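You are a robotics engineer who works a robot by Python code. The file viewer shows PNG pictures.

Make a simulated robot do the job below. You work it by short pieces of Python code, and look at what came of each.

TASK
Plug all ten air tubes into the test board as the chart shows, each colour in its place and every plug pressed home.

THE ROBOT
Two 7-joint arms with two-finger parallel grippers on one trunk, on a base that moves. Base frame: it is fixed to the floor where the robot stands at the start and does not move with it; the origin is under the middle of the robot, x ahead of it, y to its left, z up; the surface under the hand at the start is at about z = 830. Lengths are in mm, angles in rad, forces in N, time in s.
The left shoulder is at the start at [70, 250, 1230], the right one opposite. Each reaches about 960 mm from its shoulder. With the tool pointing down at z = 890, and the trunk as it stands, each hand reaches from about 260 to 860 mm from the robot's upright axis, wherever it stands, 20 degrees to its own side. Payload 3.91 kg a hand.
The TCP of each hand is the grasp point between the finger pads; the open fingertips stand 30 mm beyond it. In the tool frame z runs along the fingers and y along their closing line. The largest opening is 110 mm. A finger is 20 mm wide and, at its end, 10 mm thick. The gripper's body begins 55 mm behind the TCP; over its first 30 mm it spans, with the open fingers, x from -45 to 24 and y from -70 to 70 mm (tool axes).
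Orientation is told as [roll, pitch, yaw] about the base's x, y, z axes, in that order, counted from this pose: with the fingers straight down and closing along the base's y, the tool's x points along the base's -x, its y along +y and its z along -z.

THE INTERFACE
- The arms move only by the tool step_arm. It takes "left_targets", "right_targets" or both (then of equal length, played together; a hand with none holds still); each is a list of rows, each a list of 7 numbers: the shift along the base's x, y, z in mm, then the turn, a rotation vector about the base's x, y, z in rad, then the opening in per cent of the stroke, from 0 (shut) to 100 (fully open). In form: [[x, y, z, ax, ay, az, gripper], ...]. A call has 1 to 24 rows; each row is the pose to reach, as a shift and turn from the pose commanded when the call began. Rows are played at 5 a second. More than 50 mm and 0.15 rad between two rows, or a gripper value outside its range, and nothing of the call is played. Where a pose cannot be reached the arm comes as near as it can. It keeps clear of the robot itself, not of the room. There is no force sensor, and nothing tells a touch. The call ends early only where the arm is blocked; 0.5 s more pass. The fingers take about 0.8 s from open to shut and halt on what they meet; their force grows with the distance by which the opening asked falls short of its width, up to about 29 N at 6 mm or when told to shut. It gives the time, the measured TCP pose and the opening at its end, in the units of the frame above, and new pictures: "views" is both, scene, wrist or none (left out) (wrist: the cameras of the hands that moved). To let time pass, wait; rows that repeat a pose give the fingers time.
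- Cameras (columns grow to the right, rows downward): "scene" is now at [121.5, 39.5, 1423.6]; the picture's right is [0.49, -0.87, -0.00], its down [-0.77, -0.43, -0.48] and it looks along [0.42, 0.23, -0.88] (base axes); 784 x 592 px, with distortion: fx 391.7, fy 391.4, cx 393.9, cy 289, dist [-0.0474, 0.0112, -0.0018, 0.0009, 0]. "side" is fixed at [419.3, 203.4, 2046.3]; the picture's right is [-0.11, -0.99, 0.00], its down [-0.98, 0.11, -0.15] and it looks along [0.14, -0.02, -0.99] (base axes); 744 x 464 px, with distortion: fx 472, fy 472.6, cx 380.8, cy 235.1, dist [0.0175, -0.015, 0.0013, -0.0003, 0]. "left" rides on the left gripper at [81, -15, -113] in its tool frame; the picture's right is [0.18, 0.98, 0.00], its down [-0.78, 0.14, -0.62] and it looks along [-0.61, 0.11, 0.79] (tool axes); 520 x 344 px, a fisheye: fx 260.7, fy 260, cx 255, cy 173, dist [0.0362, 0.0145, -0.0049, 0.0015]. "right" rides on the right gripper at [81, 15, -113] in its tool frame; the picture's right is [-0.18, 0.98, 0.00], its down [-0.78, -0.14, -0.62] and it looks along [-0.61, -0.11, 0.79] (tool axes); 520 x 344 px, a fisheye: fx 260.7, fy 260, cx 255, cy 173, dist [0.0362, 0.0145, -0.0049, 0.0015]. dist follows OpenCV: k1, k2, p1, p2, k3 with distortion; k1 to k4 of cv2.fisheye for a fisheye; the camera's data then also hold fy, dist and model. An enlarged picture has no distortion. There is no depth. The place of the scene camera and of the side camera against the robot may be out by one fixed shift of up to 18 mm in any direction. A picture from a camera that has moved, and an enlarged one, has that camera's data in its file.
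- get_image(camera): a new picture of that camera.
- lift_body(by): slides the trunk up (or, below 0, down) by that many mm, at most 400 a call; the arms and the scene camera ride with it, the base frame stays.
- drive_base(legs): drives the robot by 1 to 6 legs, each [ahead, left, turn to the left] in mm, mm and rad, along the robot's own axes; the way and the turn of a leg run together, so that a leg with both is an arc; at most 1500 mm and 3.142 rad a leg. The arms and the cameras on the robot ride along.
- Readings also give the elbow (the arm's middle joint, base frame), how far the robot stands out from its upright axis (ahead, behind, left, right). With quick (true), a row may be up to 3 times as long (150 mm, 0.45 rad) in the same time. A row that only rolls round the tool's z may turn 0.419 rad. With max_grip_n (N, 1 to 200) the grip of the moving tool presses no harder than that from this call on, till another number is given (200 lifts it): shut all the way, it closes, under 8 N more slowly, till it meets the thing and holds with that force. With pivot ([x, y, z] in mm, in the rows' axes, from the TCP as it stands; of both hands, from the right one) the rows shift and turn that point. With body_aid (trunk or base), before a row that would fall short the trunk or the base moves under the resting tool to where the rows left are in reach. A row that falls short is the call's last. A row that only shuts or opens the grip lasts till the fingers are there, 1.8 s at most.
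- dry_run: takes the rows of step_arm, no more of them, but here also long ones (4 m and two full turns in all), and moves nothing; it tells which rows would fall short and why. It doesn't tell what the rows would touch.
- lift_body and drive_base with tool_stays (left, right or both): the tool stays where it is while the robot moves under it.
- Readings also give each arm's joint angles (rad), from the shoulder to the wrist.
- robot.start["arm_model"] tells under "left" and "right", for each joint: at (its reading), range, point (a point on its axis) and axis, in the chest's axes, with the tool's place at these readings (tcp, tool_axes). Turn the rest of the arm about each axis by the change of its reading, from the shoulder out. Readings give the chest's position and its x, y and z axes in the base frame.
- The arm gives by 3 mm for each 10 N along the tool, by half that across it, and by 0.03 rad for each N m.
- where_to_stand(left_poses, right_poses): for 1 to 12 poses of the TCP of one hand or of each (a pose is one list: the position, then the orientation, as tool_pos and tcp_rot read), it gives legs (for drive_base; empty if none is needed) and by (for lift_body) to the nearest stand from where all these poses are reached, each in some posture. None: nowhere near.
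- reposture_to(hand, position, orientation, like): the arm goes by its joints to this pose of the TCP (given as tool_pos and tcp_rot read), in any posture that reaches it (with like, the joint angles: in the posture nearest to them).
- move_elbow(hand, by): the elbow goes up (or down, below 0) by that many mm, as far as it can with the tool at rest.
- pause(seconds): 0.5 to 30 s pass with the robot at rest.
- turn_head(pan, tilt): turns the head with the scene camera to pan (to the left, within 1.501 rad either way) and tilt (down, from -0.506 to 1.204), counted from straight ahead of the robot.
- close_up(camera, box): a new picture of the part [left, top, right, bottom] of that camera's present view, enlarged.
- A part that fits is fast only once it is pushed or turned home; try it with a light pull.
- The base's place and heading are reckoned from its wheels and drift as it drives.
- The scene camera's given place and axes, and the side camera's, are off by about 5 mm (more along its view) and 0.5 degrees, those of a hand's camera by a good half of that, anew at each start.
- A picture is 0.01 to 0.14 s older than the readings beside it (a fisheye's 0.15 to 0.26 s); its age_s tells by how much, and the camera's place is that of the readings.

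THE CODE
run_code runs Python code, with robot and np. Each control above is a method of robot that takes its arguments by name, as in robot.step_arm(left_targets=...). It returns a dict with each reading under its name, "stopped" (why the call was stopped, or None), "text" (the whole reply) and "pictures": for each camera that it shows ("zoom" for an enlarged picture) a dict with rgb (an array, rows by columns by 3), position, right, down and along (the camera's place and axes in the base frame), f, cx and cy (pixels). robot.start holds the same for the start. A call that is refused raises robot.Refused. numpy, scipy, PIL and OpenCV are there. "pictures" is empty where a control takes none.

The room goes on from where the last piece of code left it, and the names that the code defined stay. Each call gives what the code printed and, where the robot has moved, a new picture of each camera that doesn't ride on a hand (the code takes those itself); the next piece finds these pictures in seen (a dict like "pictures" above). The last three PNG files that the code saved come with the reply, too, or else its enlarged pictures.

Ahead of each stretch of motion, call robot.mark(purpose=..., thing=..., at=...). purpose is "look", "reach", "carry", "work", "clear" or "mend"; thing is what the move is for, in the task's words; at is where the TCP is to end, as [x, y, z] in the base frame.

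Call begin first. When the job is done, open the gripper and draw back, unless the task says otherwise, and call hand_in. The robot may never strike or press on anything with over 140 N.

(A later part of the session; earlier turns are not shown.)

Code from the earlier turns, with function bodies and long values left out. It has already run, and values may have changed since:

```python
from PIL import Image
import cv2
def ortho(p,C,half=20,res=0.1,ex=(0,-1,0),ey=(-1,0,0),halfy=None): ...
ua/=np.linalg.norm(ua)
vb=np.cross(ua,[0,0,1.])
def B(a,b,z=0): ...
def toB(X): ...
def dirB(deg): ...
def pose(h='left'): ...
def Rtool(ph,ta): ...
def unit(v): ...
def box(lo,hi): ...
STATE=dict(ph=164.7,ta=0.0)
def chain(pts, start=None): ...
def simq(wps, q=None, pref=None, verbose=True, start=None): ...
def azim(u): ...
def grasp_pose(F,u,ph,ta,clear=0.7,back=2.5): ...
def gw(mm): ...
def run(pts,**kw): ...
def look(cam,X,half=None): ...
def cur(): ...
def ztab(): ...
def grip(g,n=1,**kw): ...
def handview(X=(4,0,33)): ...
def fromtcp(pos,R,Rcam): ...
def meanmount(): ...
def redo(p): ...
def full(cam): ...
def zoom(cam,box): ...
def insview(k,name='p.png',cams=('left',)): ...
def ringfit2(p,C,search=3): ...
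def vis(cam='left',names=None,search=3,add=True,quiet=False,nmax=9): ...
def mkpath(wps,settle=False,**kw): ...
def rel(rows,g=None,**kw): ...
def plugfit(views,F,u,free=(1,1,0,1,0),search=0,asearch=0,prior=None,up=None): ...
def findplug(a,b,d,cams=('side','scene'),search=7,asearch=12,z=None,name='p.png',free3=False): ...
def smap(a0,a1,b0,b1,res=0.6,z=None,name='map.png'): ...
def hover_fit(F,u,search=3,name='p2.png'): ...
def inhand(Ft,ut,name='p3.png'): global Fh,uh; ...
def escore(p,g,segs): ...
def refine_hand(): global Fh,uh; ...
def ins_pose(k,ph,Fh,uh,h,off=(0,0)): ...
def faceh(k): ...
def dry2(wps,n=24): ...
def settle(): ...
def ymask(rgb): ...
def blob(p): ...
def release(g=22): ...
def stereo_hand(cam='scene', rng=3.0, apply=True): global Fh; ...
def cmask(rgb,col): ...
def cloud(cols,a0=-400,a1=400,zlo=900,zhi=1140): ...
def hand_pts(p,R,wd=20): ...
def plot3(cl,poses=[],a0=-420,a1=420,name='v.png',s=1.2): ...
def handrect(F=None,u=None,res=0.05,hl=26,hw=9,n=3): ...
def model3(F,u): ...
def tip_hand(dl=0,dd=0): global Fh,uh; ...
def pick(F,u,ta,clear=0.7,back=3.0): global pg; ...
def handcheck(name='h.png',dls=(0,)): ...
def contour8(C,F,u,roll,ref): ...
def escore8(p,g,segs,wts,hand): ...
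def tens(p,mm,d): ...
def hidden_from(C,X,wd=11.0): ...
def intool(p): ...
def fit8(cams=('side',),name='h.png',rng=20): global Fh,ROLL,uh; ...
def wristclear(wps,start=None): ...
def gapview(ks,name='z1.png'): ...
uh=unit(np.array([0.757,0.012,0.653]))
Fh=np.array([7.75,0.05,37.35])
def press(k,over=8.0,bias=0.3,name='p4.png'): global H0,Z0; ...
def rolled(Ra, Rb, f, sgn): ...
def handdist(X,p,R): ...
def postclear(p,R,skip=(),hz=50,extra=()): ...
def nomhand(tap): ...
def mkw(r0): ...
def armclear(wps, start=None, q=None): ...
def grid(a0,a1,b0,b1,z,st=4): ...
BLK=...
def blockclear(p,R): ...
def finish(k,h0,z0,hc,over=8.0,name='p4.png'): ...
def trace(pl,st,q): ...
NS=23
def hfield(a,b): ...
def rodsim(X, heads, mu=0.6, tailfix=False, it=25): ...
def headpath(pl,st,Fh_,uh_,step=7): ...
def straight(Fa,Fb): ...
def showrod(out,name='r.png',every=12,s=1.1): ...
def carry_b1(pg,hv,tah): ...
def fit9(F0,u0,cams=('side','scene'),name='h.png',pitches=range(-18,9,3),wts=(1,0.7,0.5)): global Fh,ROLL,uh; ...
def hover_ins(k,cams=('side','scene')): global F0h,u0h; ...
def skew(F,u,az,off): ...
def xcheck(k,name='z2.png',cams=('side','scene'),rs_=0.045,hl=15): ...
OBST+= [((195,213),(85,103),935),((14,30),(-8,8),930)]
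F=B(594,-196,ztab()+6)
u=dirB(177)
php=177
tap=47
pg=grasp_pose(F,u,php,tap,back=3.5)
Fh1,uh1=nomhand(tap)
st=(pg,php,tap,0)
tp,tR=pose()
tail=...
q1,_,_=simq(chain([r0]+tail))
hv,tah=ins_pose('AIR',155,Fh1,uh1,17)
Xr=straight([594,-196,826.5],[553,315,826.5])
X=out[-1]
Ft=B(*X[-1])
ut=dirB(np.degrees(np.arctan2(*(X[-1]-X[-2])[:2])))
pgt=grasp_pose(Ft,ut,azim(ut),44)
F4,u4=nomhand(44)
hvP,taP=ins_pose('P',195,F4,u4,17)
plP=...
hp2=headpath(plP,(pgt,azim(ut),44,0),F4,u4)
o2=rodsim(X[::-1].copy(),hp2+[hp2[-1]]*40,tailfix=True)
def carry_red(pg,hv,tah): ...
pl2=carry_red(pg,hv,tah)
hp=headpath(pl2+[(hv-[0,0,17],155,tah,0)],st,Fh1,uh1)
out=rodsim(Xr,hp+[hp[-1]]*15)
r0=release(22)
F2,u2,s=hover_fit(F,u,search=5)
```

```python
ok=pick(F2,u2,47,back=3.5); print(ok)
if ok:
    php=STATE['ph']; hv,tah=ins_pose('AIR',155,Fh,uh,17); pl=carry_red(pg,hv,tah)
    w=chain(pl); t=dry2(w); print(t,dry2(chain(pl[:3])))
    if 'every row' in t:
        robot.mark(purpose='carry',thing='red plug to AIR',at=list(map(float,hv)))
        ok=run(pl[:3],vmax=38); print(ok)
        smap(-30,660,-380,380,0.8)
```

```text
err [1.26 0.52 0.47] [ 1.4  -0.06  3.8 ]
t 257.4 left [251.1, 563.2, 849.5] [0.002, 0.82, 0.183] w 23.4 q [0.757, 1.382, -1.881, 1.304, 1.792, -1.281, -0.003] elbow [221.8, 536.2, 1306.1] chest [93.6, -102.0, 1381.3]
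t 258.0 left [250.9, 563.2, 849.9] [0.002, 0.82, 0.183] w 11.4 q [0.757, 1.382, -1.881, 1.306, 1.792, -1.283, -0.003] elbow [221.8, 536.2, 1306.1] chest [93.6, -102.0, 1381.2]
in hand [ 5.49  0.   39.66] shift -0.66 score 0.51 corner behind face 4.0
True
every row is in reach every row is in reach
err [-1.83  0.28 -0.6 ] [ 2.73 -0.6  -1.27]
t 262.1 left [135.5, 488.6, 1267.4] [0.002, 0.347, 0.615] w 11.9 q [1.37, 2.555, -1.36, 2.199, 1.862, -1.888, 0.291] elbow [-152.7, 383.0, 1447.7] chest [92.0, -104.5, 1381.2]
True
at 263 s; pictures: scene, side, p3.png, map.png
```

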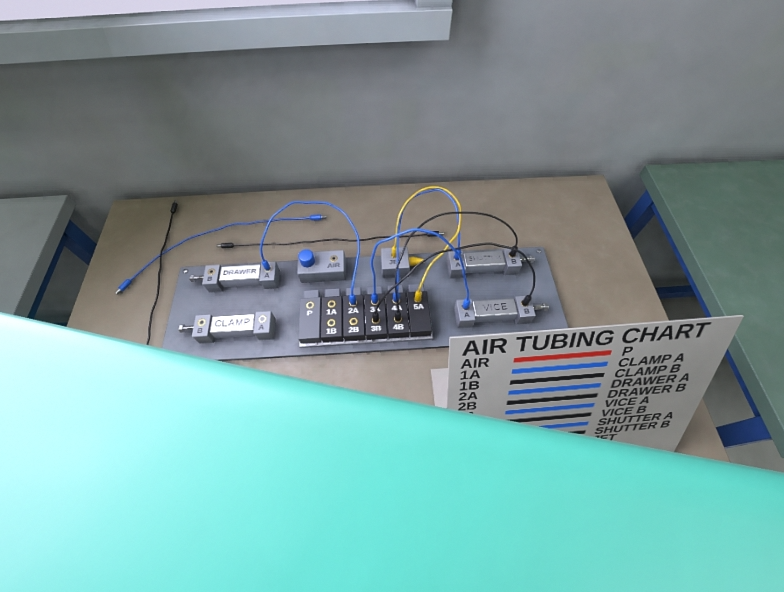

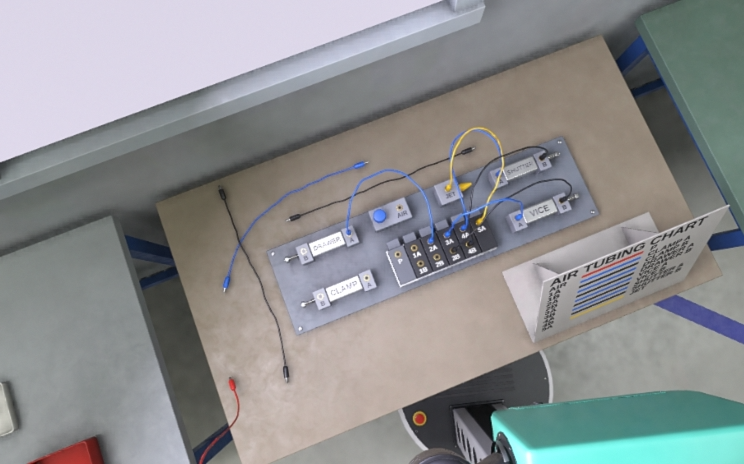

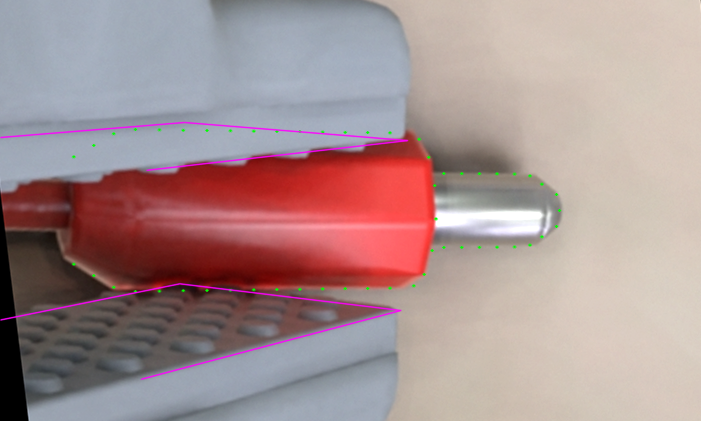

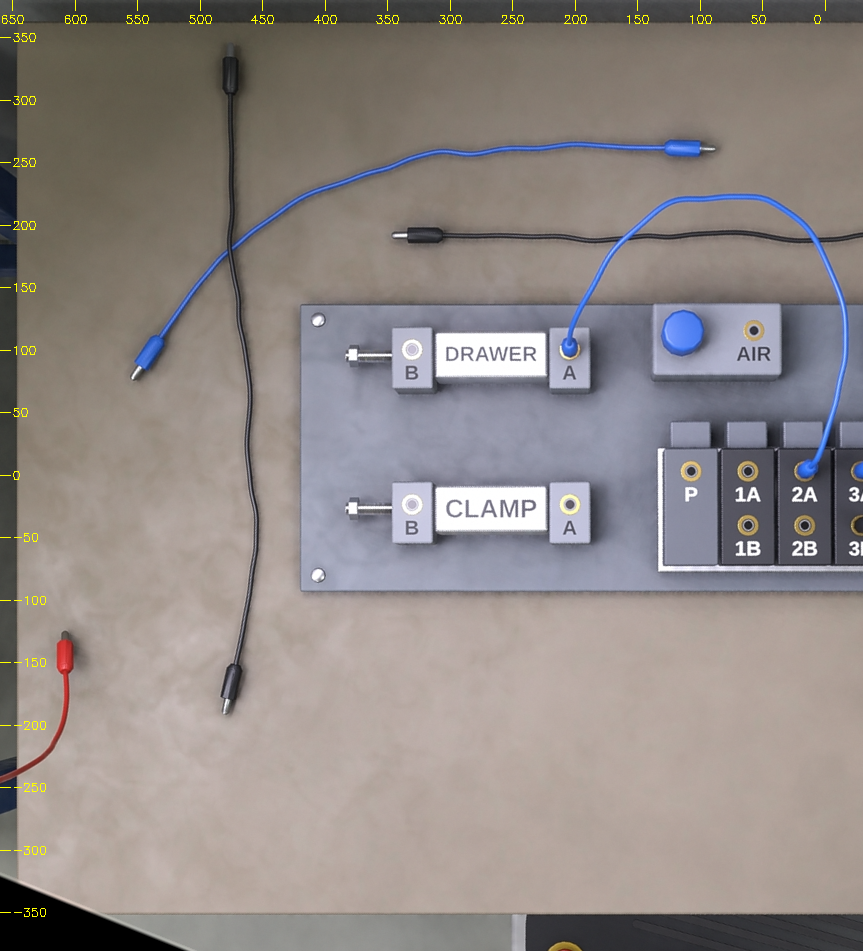

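```python
tp,tR=pose(); st=(tp,STATE['ph'],STATE['ta'],0); hf,hb=toB(tp+tR@Fh),toB(tp+tR@(Fh-28*uh))
Ft,ut=findplug(608,-135,0,cams=('side',),free3=True,name='/tmp/p.png')
# initial shape: curve from the head's back to the tail, relaxed
tf=np.array([606,-134,828.]); tb=tf+[0,-22,17]; t=np.linspace(0,1,NS+1)[:,None]; c1=hb+unit(hb-hf)*110; c2=tb+np.array([0,-70,130])
X0=np.vstack([hf,(1-t)**3*hb+3*t*(1-t)**2*c1+3*t*t*(1-t)*c2+t**3*tb,tf]); X0=rodsim(X0,[(hf,hb)]*12,tailfix=True)[-1]; X0=rodsim(X0,[(hf,hb)]*5)[-1]; print(X0[-2:])
def rest_red(b1,z1,b2,z2,zm): return [(B(525,-110,1275),210,16,0),(B(470,b1,z1),220,10,0),(B(335,b2,z2),224,2,0),(B(195,60,1205),218,-10,0),(B(75,68,zm),200,-28,0),(hv+[0,0,110]-8*vb,168,tah,0),(hv,155,tah,0)]
for i,pa in enumerate(((40,1285,60,1255,1146),(70,1280,85,1250,1146),(20,1300,50,1270,1146))):
    pl2=rest_red(*pa); hp=headpath(pl2+[(hv-[0,0,17],155,tah,0)],st,Fh,uh); out=rodsim(X0,hp+[hp[-1]]*15); showrod(out,'r%d.png'%i); print(dry2(chain(pl2)))
```

```text
plug [ 611.77 -135.23  816.1 ] above table -4.5 dir 13.2 pitch -33.9 score 0.69
[[ 599.54 -152.82  845.08]
 [ 606.01 -133.97  825.5 ]]
tail face [417.  43. 833.] dir 102 back z 842
every row is in reach
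tail face [419.  52. 831.] dir 113 back z 840
every row is in reach
tail face [418.  48. 831.] dir 113 back z 841
every row is in reach
at 263 s; pictures: scene, side, r0.png, r1.png, r2.png
```

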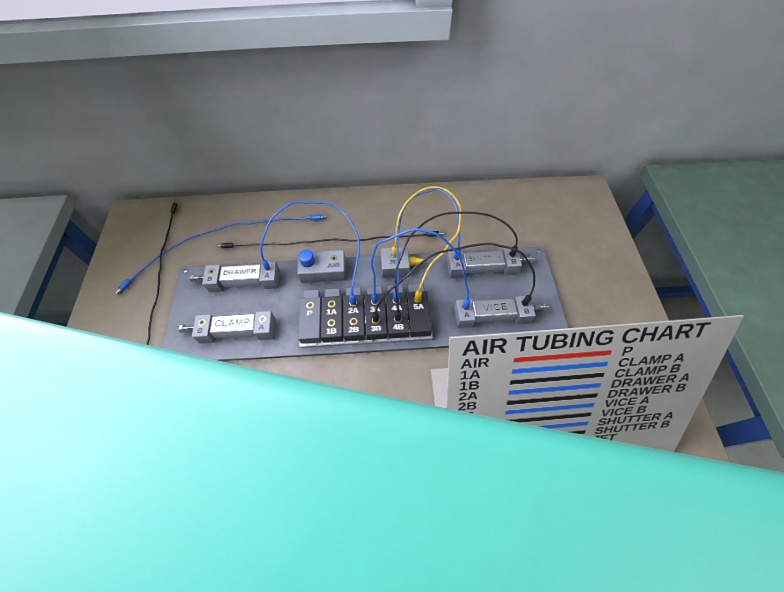

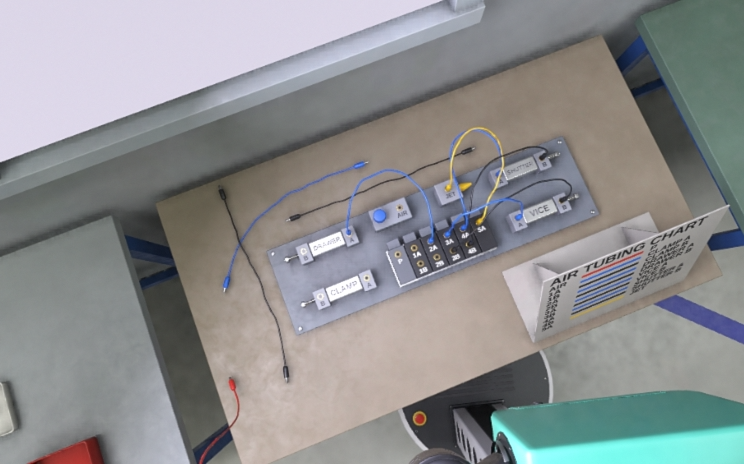

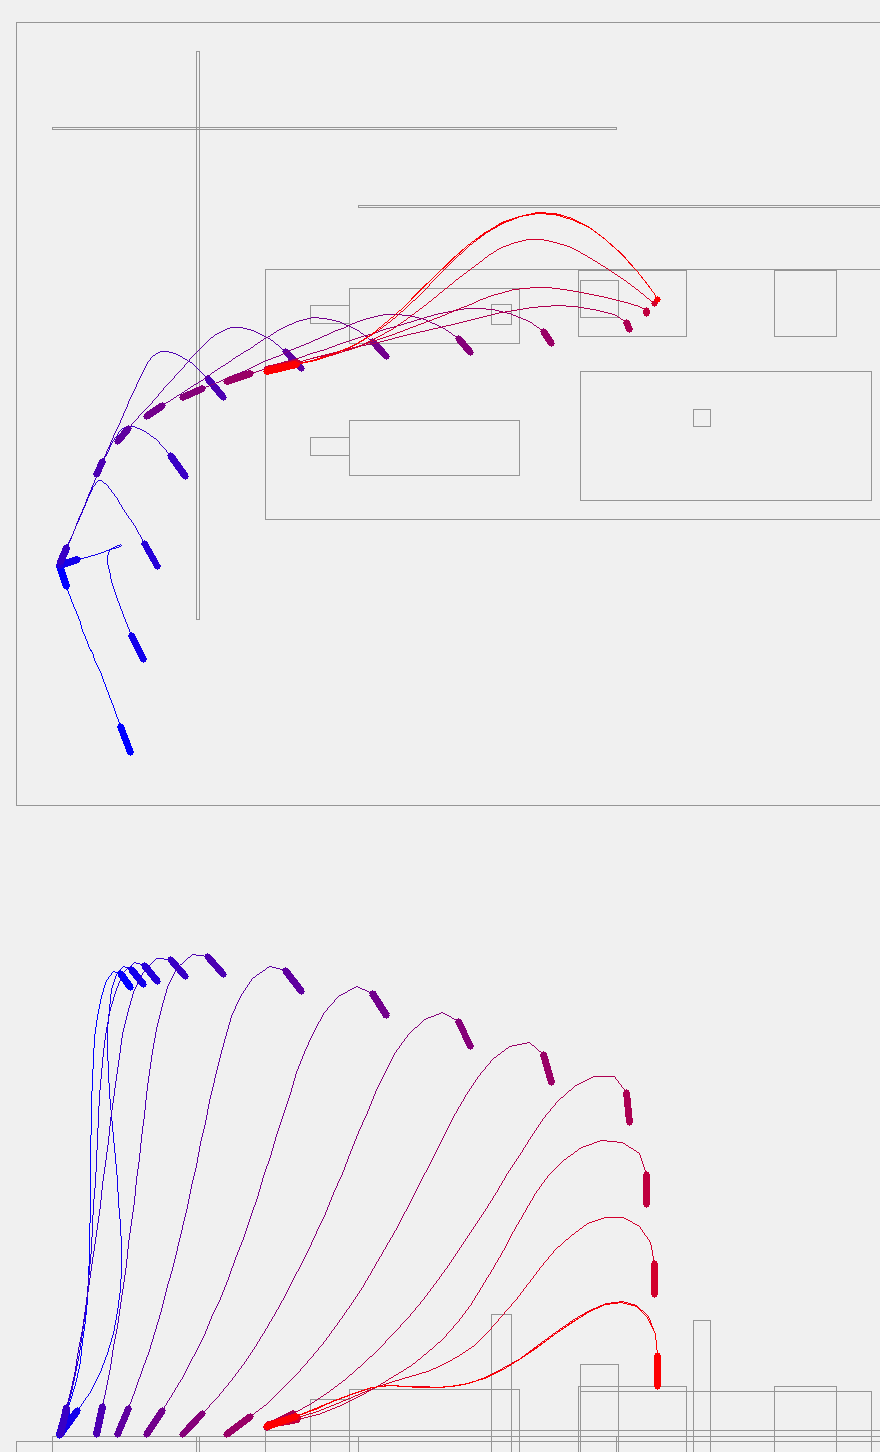

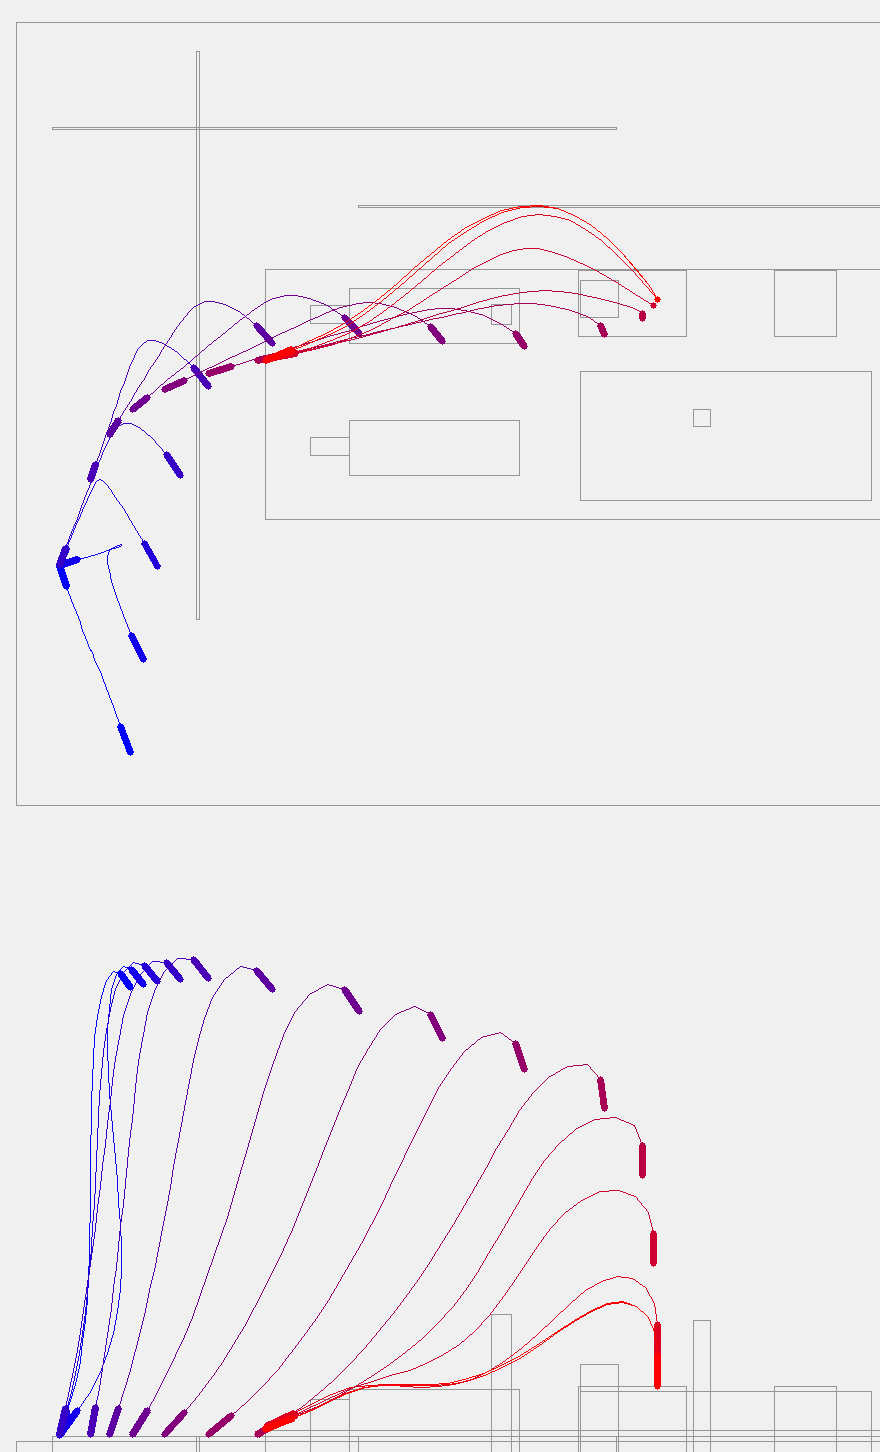

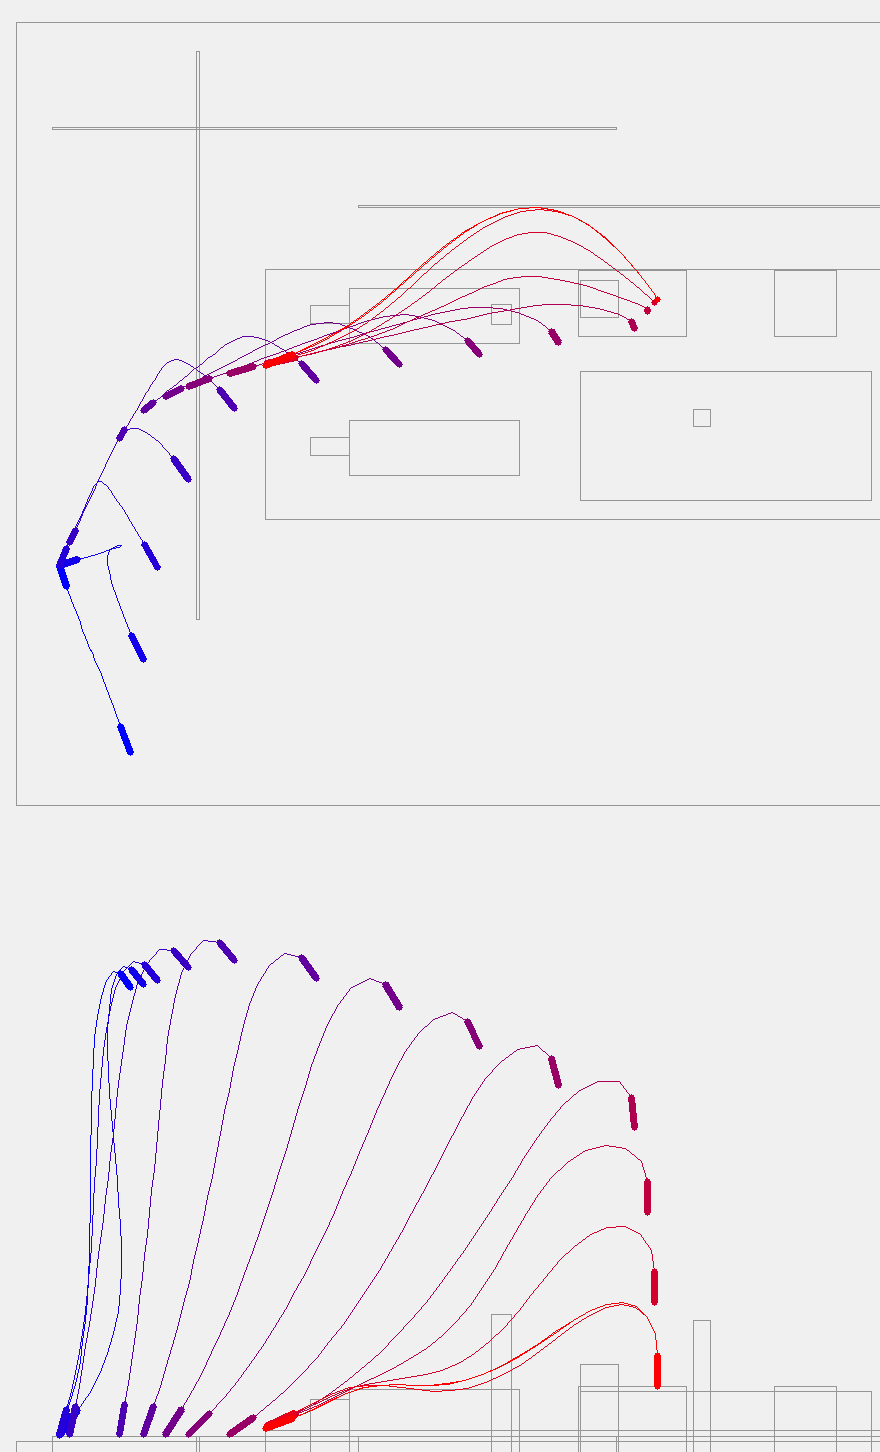

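```python
def rest_red(b1,z1,b2,z2,zm): return [(B(515,-150,1275),210,16,0),(B(455,b1,z1),220,10,0),(B(330,b2,z2),224,2,0),(B(195,45,1208),218,-10,0),(B(75,64,zm),200,-28,0),(hv+[0,0,110]-8*vb,168,tah,0),(hv,155,tah,0)]
for i,pa in enumerate(((-50,1282,10,1252,1148),(-30,1282,22,1252,1148),(-10,1282,32,1252,1148))):
    pl2=rest_red(*pa); hp=headpath(pl2+[(hv-[0,0,17],155,tah,0)],st,Fh,uh)
    for l_,mu in ((108,0.6),(95,0.9),(95,0.6)):
        EI=l_**3.; out=rodsim(X0,hp+[hp[-1]]*15,mu=mu); showrod(out,'r1.png' if i==1 else '/tmp/x.jpg')
```

```text
tail face [407.  23. 835.] dir 110 back z 838
tail face [416.  -0. 836.] dir 111 back z 835
tail face [411.   7. 835.] dir 107 back z 836
tail face [408.  29. 835.] dir 113 back z 842
tail face [416.   6. 835.] dir 111 back z 835
tail face [412.  13. 835.] dir 104 back z 836
tail face [409.  35. 835.] dir 108 back z 842
tail face [417.  12. 834.] dir 109 back z 835
tail face [413.  18. 835.] dir 106 back z 836
at 263 s; pictures: r1.png
```

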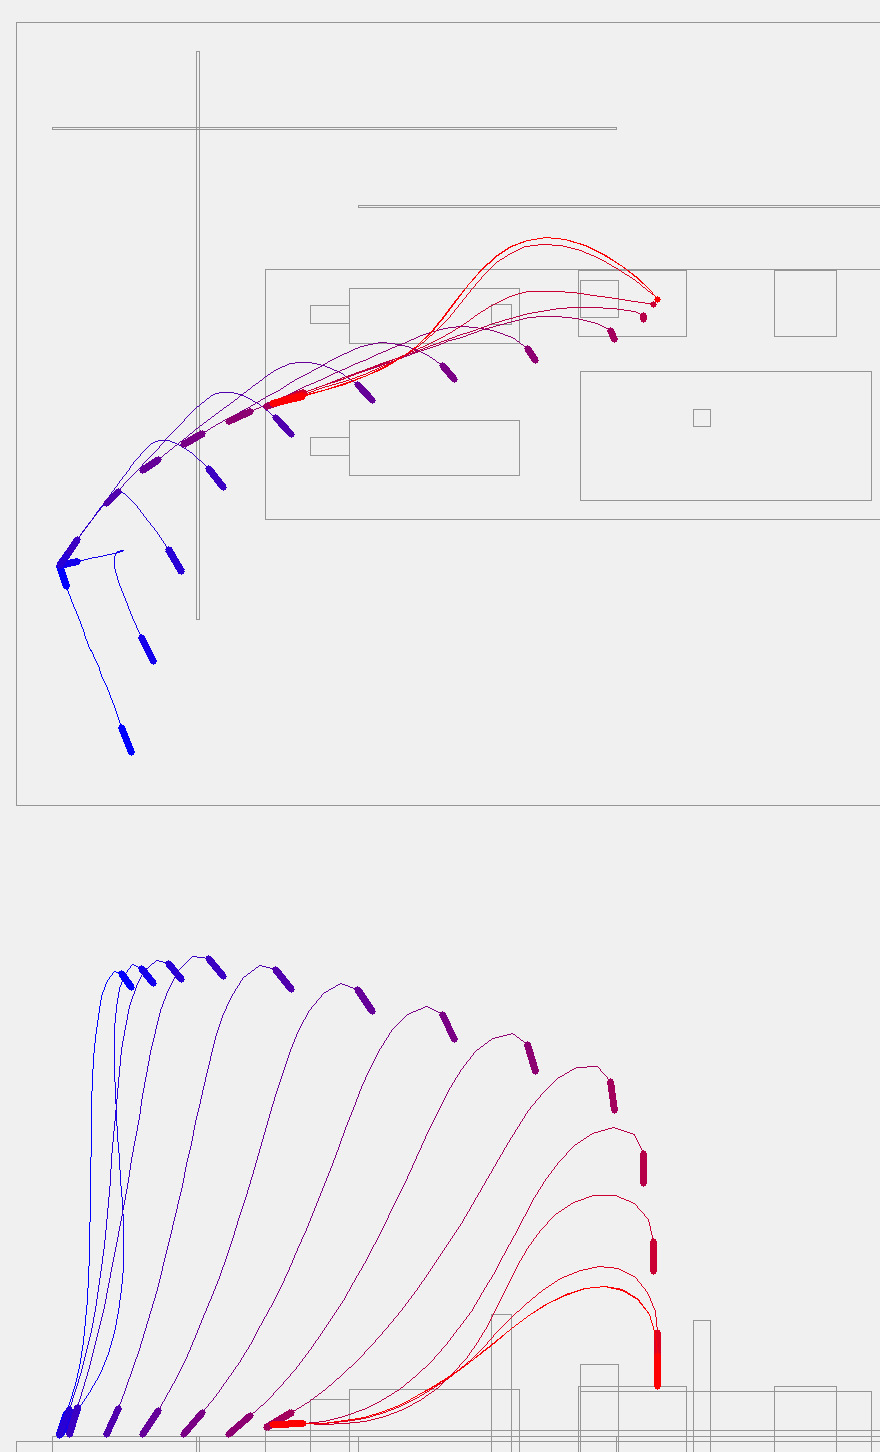

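```python
EI=105.**3; pl=rest_red(-52,1282,8,1252,1146); t=dry2(chain(pl)); print(t)
if 'every row' in t:
    ok=run(pl,vmax=36); print(ok); settle()
    if ok: print(Fh,uh); hover_ins('AIR'); xcheck('AIR')
    smap(-130,660,-300,380,0.8,name='p.png')
```

```text
every row is in reach
err [ 1.36 -1.31 -0.49] [-3.85  3.5  -8.27]
t 270.3 left [629.9, 127.4, 918.8] [-0.006, -0.748, -0.174] w 11.9 q [0.881, 0.932, -1.653, 1.955, 0.084, -0.897, 1.45] elbow [357.9, 455.4, 1216.1] chest [95.2, -106.4, 1377.7]
True
[ 5.49  0.   39.66] [0.68 0.   0.73]
left rings ['AIR'] rms 0.07 visual-reading [-0.24 -0.49  0.51] [-0.36 -0.84  1.83]
-12 along -0.1 roll 14 hand 0.555 depth 0.0 [0.57 0.48] total 1.197
-9 along -0.3 roll 15 hand 0.590 depth -0.5 [0.56 0.48] total 1.217
-6 along -0.2 roll 15 hand 0.631 depth 0.0 [0.56 0.48] total 1.264
-3 along -0.2 roll 13 hand 0.629 depth 0.5 [0.56 0.48] total 1.261
0 along 0.0 roll 14 hand 0.603 depth 1.0 [0.53 0.48] total 1.212
3 along -0.2 roll 13 hand 0.551 depth 1.5 [0.52 0.48] total 1.152
6 along -0.1 roll 11 hand 0.531 depth 2.0 [0.51 0.47] total 1.121
[(np.float64(1.27), -5.1, 0.2), (np.float64(1.266), -4.0, 0.2), (np.float64(1.265), -3.4, 0.5)]
along -0.19 pitch -5.1 roll 14 lat -0.30 yaw -0.5 depth 0.19 corner behind face 3.0
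tip-socket (a,b,z) [-1.4  -1.5   5.23] face h 17.48 tilt [-91.11   3.21]
at 271 s; pictures: scene, side, h.png, z2.png, p.png
```

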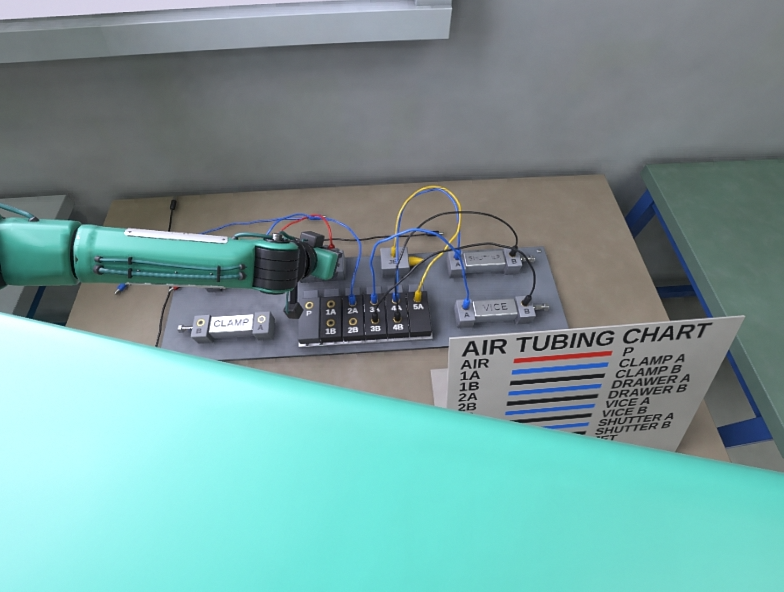

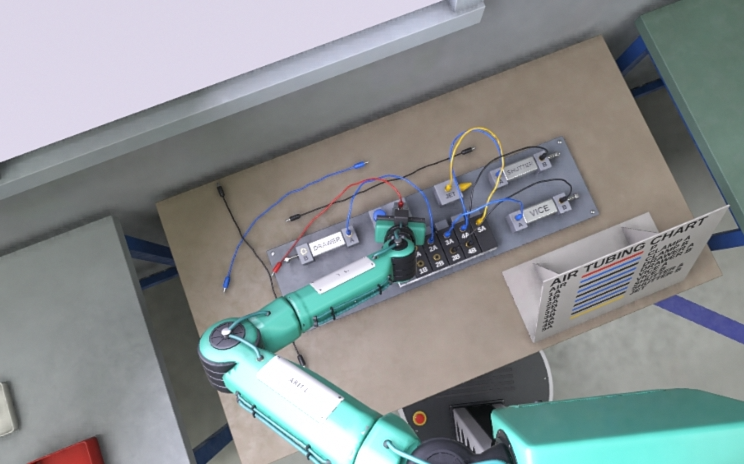

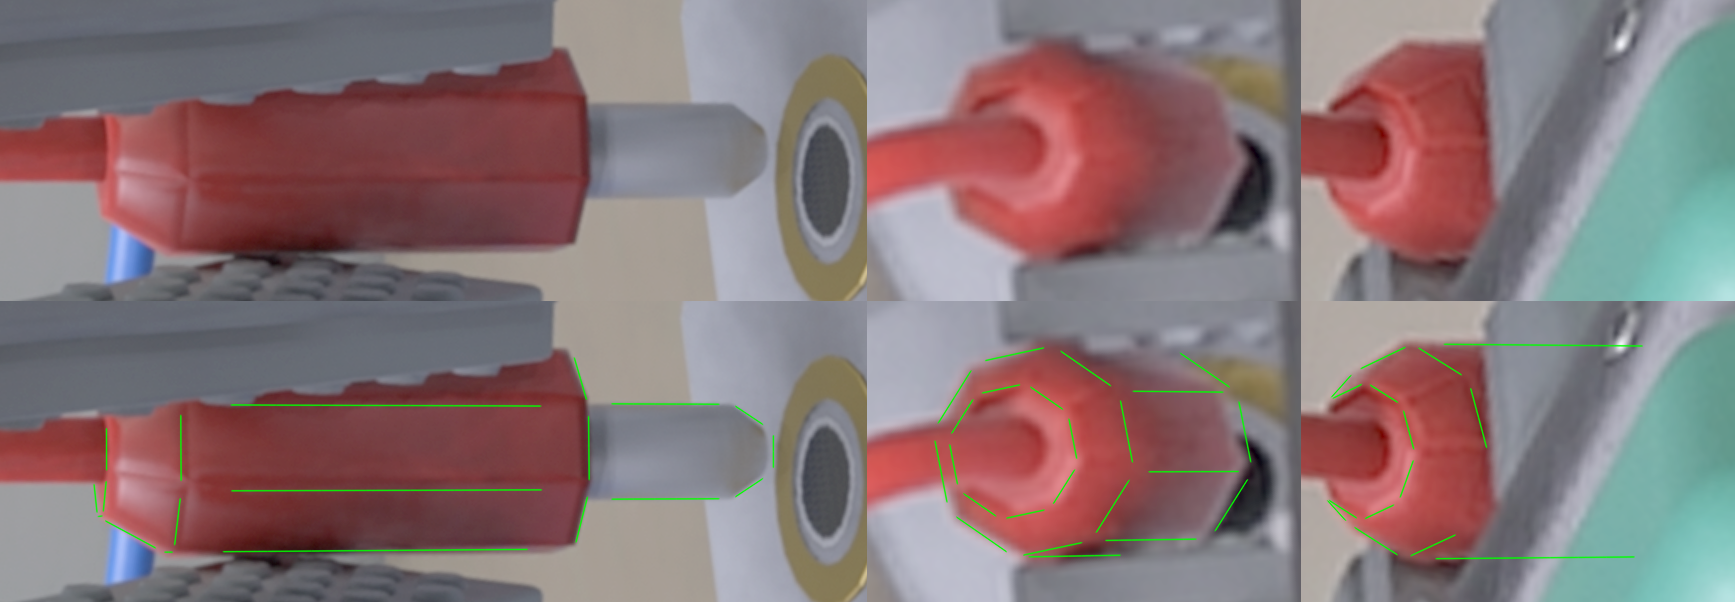

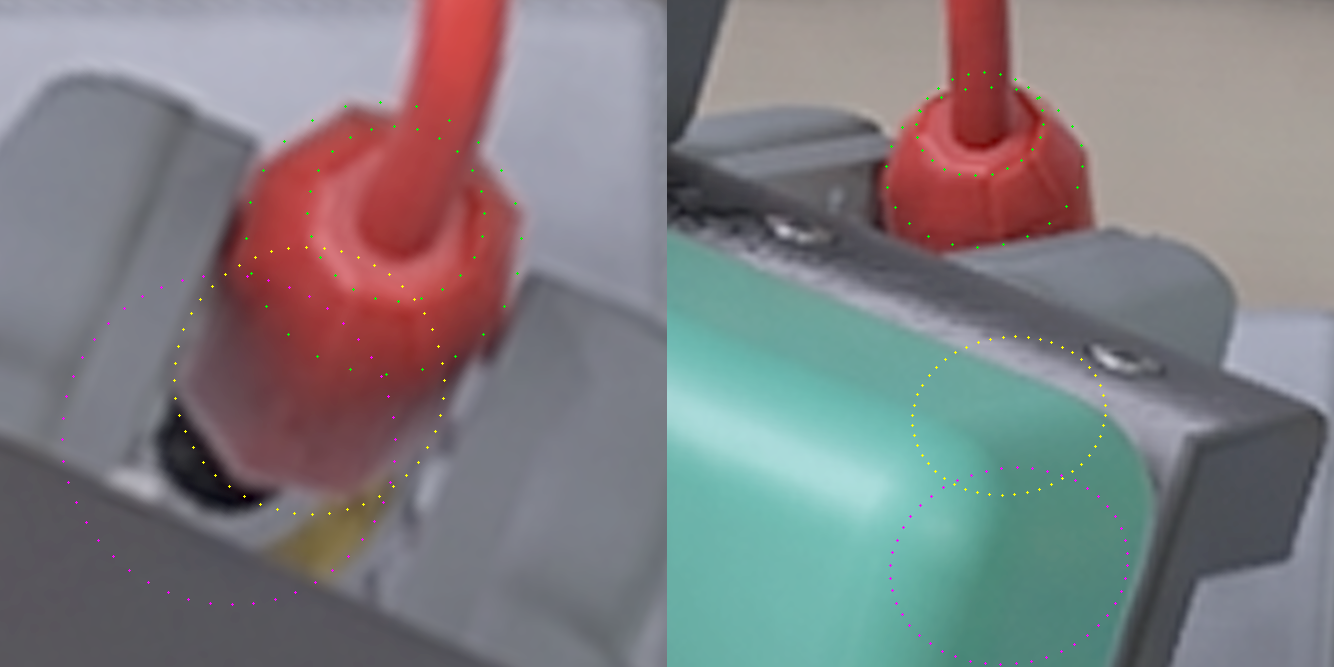

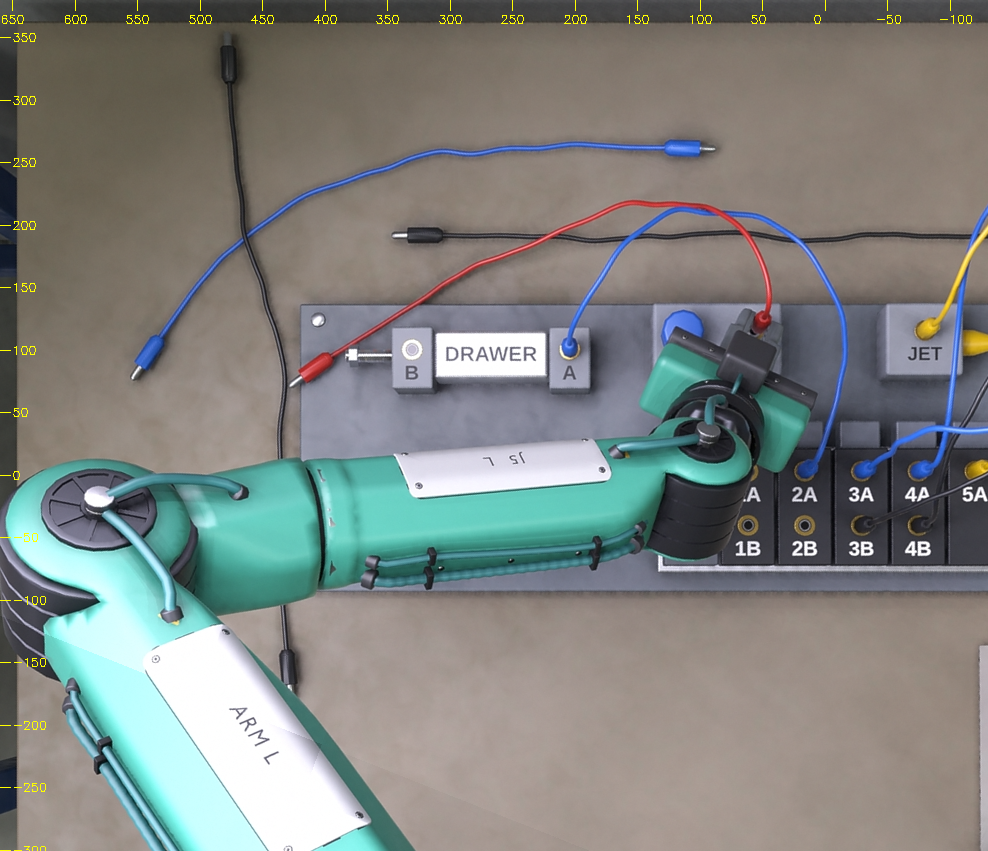

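```python
tip_hand(1.8,0.1); insview('AIR','/tmp/p.jpg')
hv0,tah=ins_pose('AIR',155,Fh,uh,0); R=Rtool(155,tah); print(tah,postclear(hv0,R),[(round(float(handdist(X,hv0,R)[3:].min())),k) for k,X in BLK.items()])
print(press('AIR',over=8,bias=0.0))
smap(280,520,-20,200,0.22)
```

```text
tip-socket (a,b,z) [-1.81 -0.61  5.13] face h 17.41 tilt [-60.27  -2.3 ]
-46.287988349834514 [(6, 'knob', 0), (16, '2A', 0), (55, 'DRA', 0)] [(30, 'valve'), (58, 'clamp'), (200, 'clrod'), (85, 'drawer'), (217, 'drrod'), (35, 'air'), (105, 'jet')]
t 272.3 left [626.4, 130.2, 908.3] [0.002, -0.811, -0.166] w 11.9 q [0.817, 0.929, -1.63, 1.936, -0.051, -0.888, 1.52] elbow [344.8, 452.0, 1203.8] chest [94.7, -106.5, 1377.7]
lead-in face height 7.98
t 273.3 left [627.7, 128.6, 900.5] [0.002, -0.823, -0.17] w 11.9 q [0.792, 0.916, -1.621, 1.908, -0.089, -0.874, 1.538] elbow [346.2, 452.5, 1196.3] chest [92.3, -106.1, 1378.6]
face height by reading 0.18
t 274.2 left [627.8, 128.9, 901.2] [-0.002, -0.797, -0.166] w 11.9 q [0.805, 0.92, -1.623, 1.918, -0.045, -0.88, 1.511] elbow [347.4, 454.4, 1198.3] chest [96.1, -106.0, 1378.2]
rise under pull 0.70
left rings [] rms 0.00 visual-reading [-0.33  0.26  0.28] [-1.05 -1.08  0.75]
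tip-socket (a,b,z) [ -0.1   -0.43 -11.88] face h 0.42 tilt [-11.24  -8.74]
True
at 274 s; pictures: scene, side, p4.png, map.png
```

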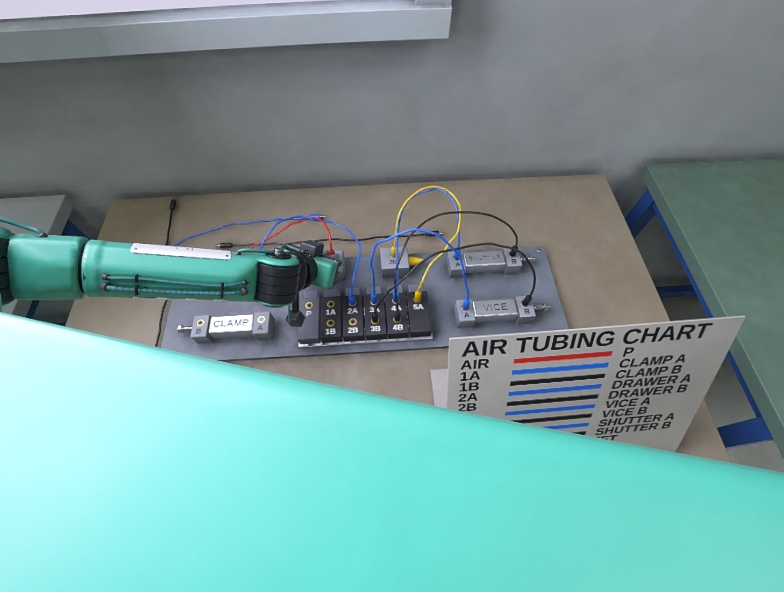

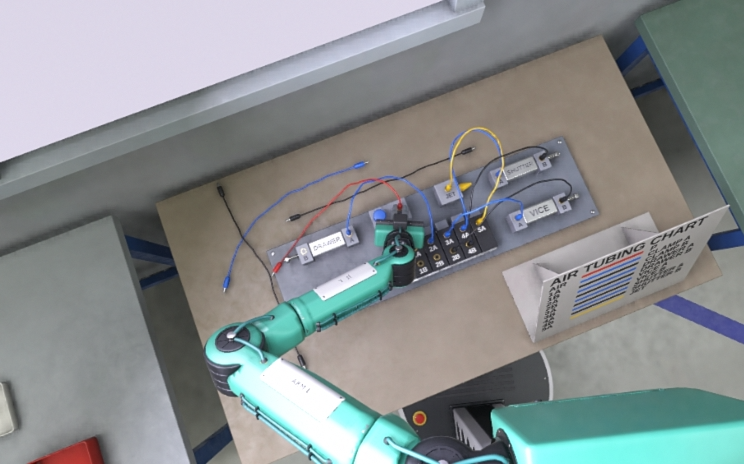

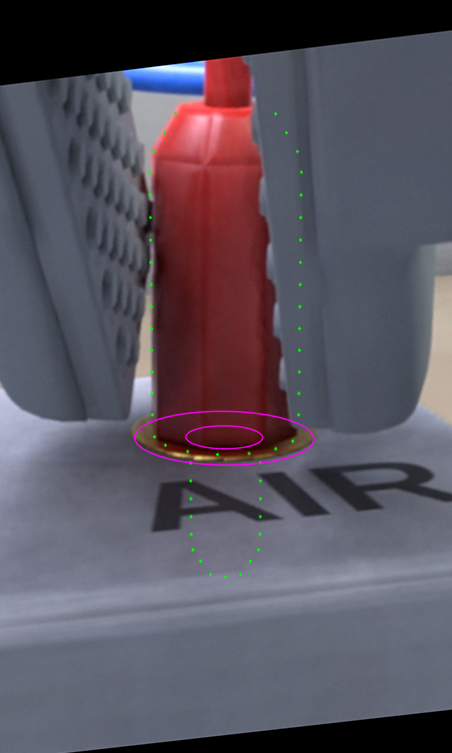

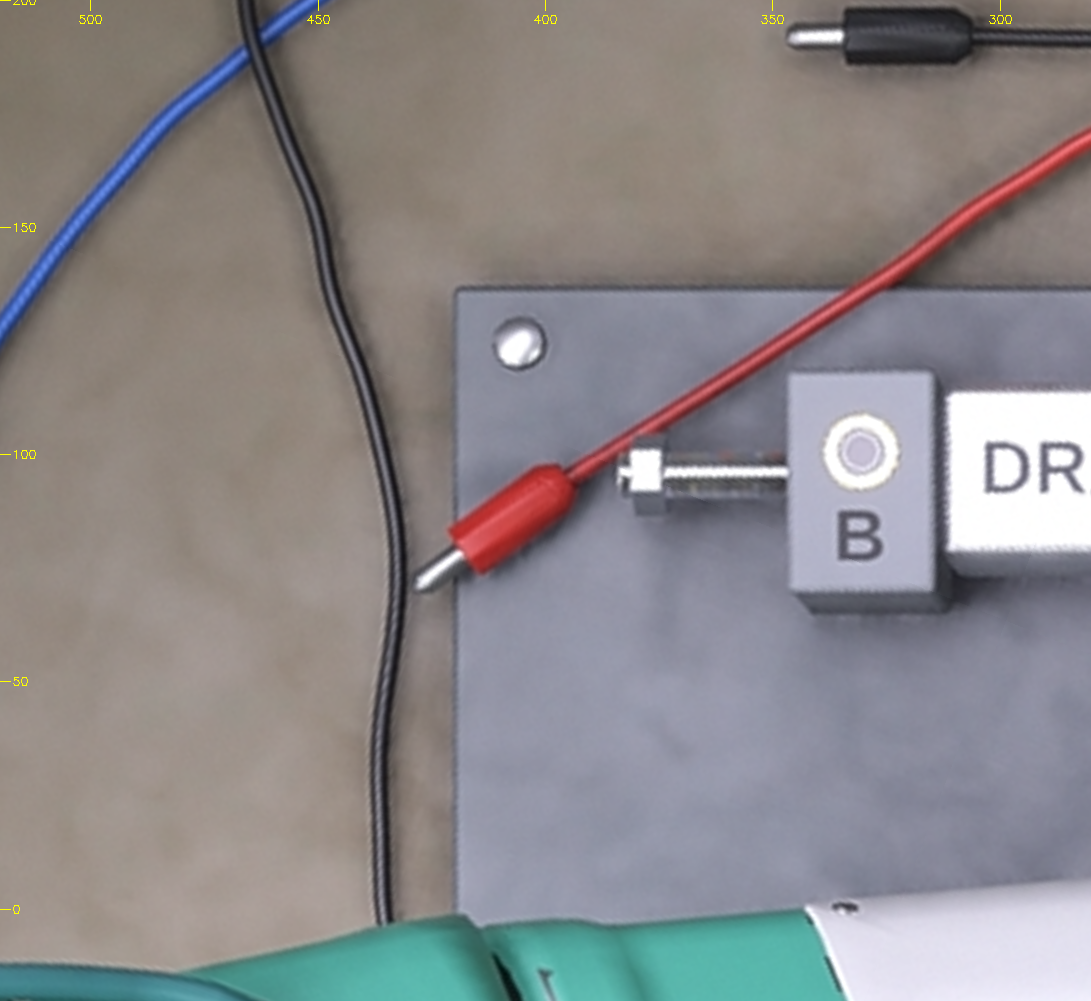

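```python
vis('scene',add=False); vis('side',add=False)
ims=[]
def wire(a0,a1,b0,b1,z0,z1): return [np.array(l) for l in box((a0,b0,z0),(a1,b1,z1))]
def boxview(cam,C,boxes,hl=32,rs_=0.09):
    p=look(cam,C); wv=unit(C-p['position']); e1=unit(-ua+wv*(ua@wv)); e2=np.cross(wv,e1); im=ortho(p,C,hl,rs_,e1,e2,halfy=hl*0.8).copy()
    for bx in boxes:
        for l in wire(*bx):
            X=np.array([B(*x) for x in l]); d=X-p['position']; Y=p['position']+d*((C-p['position'])@wv/(d@wv))[:,None]-C
            cv2.polylines(im,[np.stack([(Y@e1+hl)/rs_,(Y@e2+hl*0.8)/rs_],1).astype(np.int32)],False,(255,255,0),1)
    return im
bxs=[(368,375,-34,-18,841,857),(310.5,341.5,-56,-8,830,866.5)]
Image.fromarray(np.hstack([boxview(c,B(355,-26,849),bxs) for c in ('side','scene')])).save('z1.png')
F,u=findplug(415,78,122,cams=('side',),z=ztab()+15.5)
```

```text
scene rings ['2B', '1B', '1A', 'P', 'CLA', 'CLB'] rms 0.17 
side rings ['1B', '2B', 'DRB'] rms 0.14 
plug [416.05  76.87 836.05] above table 15.5 dir 126.2 pitch 0.0 score 0.67
at 274 s; pictures: z1.png, p.png
```

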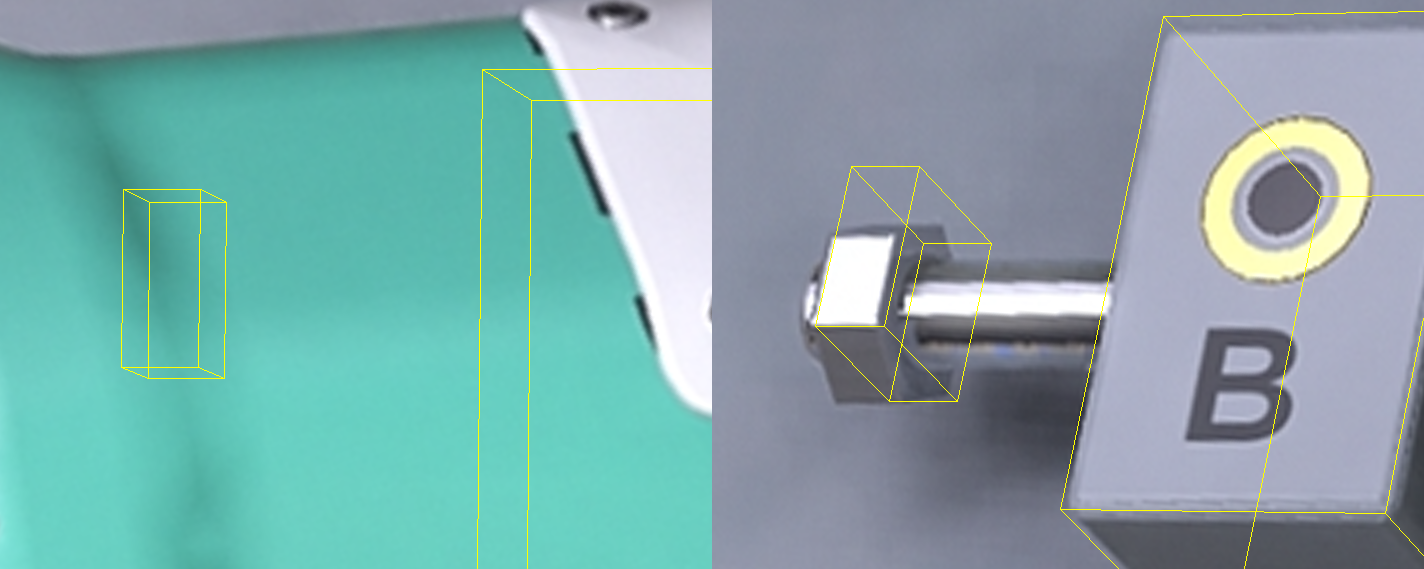

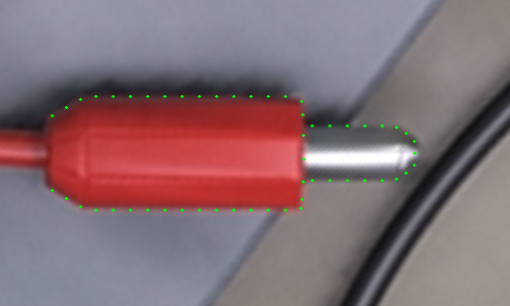

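```python
def rodpts(bc):
    P=[]
    for a in np.arange(370,377.1,1):
        for t in np.arange(0,360,60):
            p0=9*np.array([np.cos(np.radians(t)),np.sin(np.radians(t))]); p1=9*np.array([np.cos(np.radians(t+60)),np.sin(np.radians(t+60))])
            for f in np.arange(0,1,0.125): q=p0+f*(p1-p0); P.append(B(a,bc+q[0],846.7+q[1]))
    for a in np.arange(342,380.1,1):
        for t in np.arange(0,6.28,0.3): P.append(B(a,bc+5*np.cos(t),846.7+5*np.sin(t)))
    return np.array(P)
BLK['drrod']=rodpts(91.7); BLK['clrod']=rodpts(-28.3)
SCR=np.array([B(405+5.5*np.cos(t),123+5.5*np.sin(t),833) for t in np.arange(0,6.28,0.5)])
def fingerdist(X,p,R,w):
    L=(X-p)@R; L[:,1]=np.abs(L[:,1]); h=w/2+0.8; d=[]
    for bx in (((-10,10),(h,h+10.5),(0,30)),((-10,10),(h,h+15),(-55,0)),((-24,24),(-66,66),(-115,-55)),((-45,-24),(-18,18),(-110,-62))):
        bx=np.array(bx,float); q=np.maximum(bx[:,0]-L,L-bx[:,1]); d.append(np.where(q.max(1)<0,q.max(1),np.linalg.norm(np.maximum(q,0),axis=1)))
    return float(np.min(d))
for az in (126,116,108):
  for tap in (42,38,35):
    for bk in (3,2):
        us=dirB(az); Fs=F-14*u+14*us; pg=grasp_pose(Fs,us,az,tap,clear=0.9,back=bk); R=Rtool(az,tap); w0=19+abs(az-126)*0.25
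        print(az,tap,bk,'rod',[round(fingerdist(BLK['drrod'],pg,R,w),1) for w in (w0,15,11.4)],'block %.1f'%fingerdist(BLK['drawer'],pg,R,w0),'screw %.1f'%fingerdist(SCR,pg,R,w0))
```

```text
126 42 3 rod [-0.7, -0.7, -0.7] block 15.6 screw 11.1
126 42 2 rod [-0.3, -0.3, -0.3] block 15.1 screw 11.7
126 38 3 rod [0.4, 0.4, 0.4] block 18.7 screw 11.1
126 38 2 rod [1.2, 1.2, 1.2] block 18.6 screw 11.8
126 35 3 rod [1.5, 1.5, 1.5] block 20.8 screw 11.1
126 35 2 rod [2.3, 2.3, 2.3] block 21.5 screw 11.8
116 42 3 rod [1.3, 0.6, 0.6] block 9.5 screw 9.5
116 42 2 rod [1.8, 1.3, 1.3] block 9.4 screw 10.0
116 38 3 rod [2.5, 2.1, 2.1] block 15.4 screw 9.4
116 38 2 rod [3.2, 2.9, 2.9] block 15.4 screw 9.9
116 35 3 rod [3.5, 3.3, 3.3] block 19.7 screw 9.3
116 35 2 rod [4.3, 4.1, 4.1] block 19.7 screw 9.8
108 42 3 rod [5.2, 2.2, 1.5] block 9.4 screw 8.5
108 42 2 rod [5.7, 2.8, 2.2] block 9.4 screw 8.8
108 38 3 rod [6.2, 3.5, 3.1] block 15.4 screw 8.4
108 38 2 rod [6.8, 4.2, 3.8] block 15.4 screw 8.7
108 35 3 rod [7.0, 4.6, 4.2] block 19.7 screw 8.3
108 35 2 rod [7.6, 5.3, 5.1] block 19.7 screw 8.6
at 274 s; pictures: none, as the robot has not moved
```

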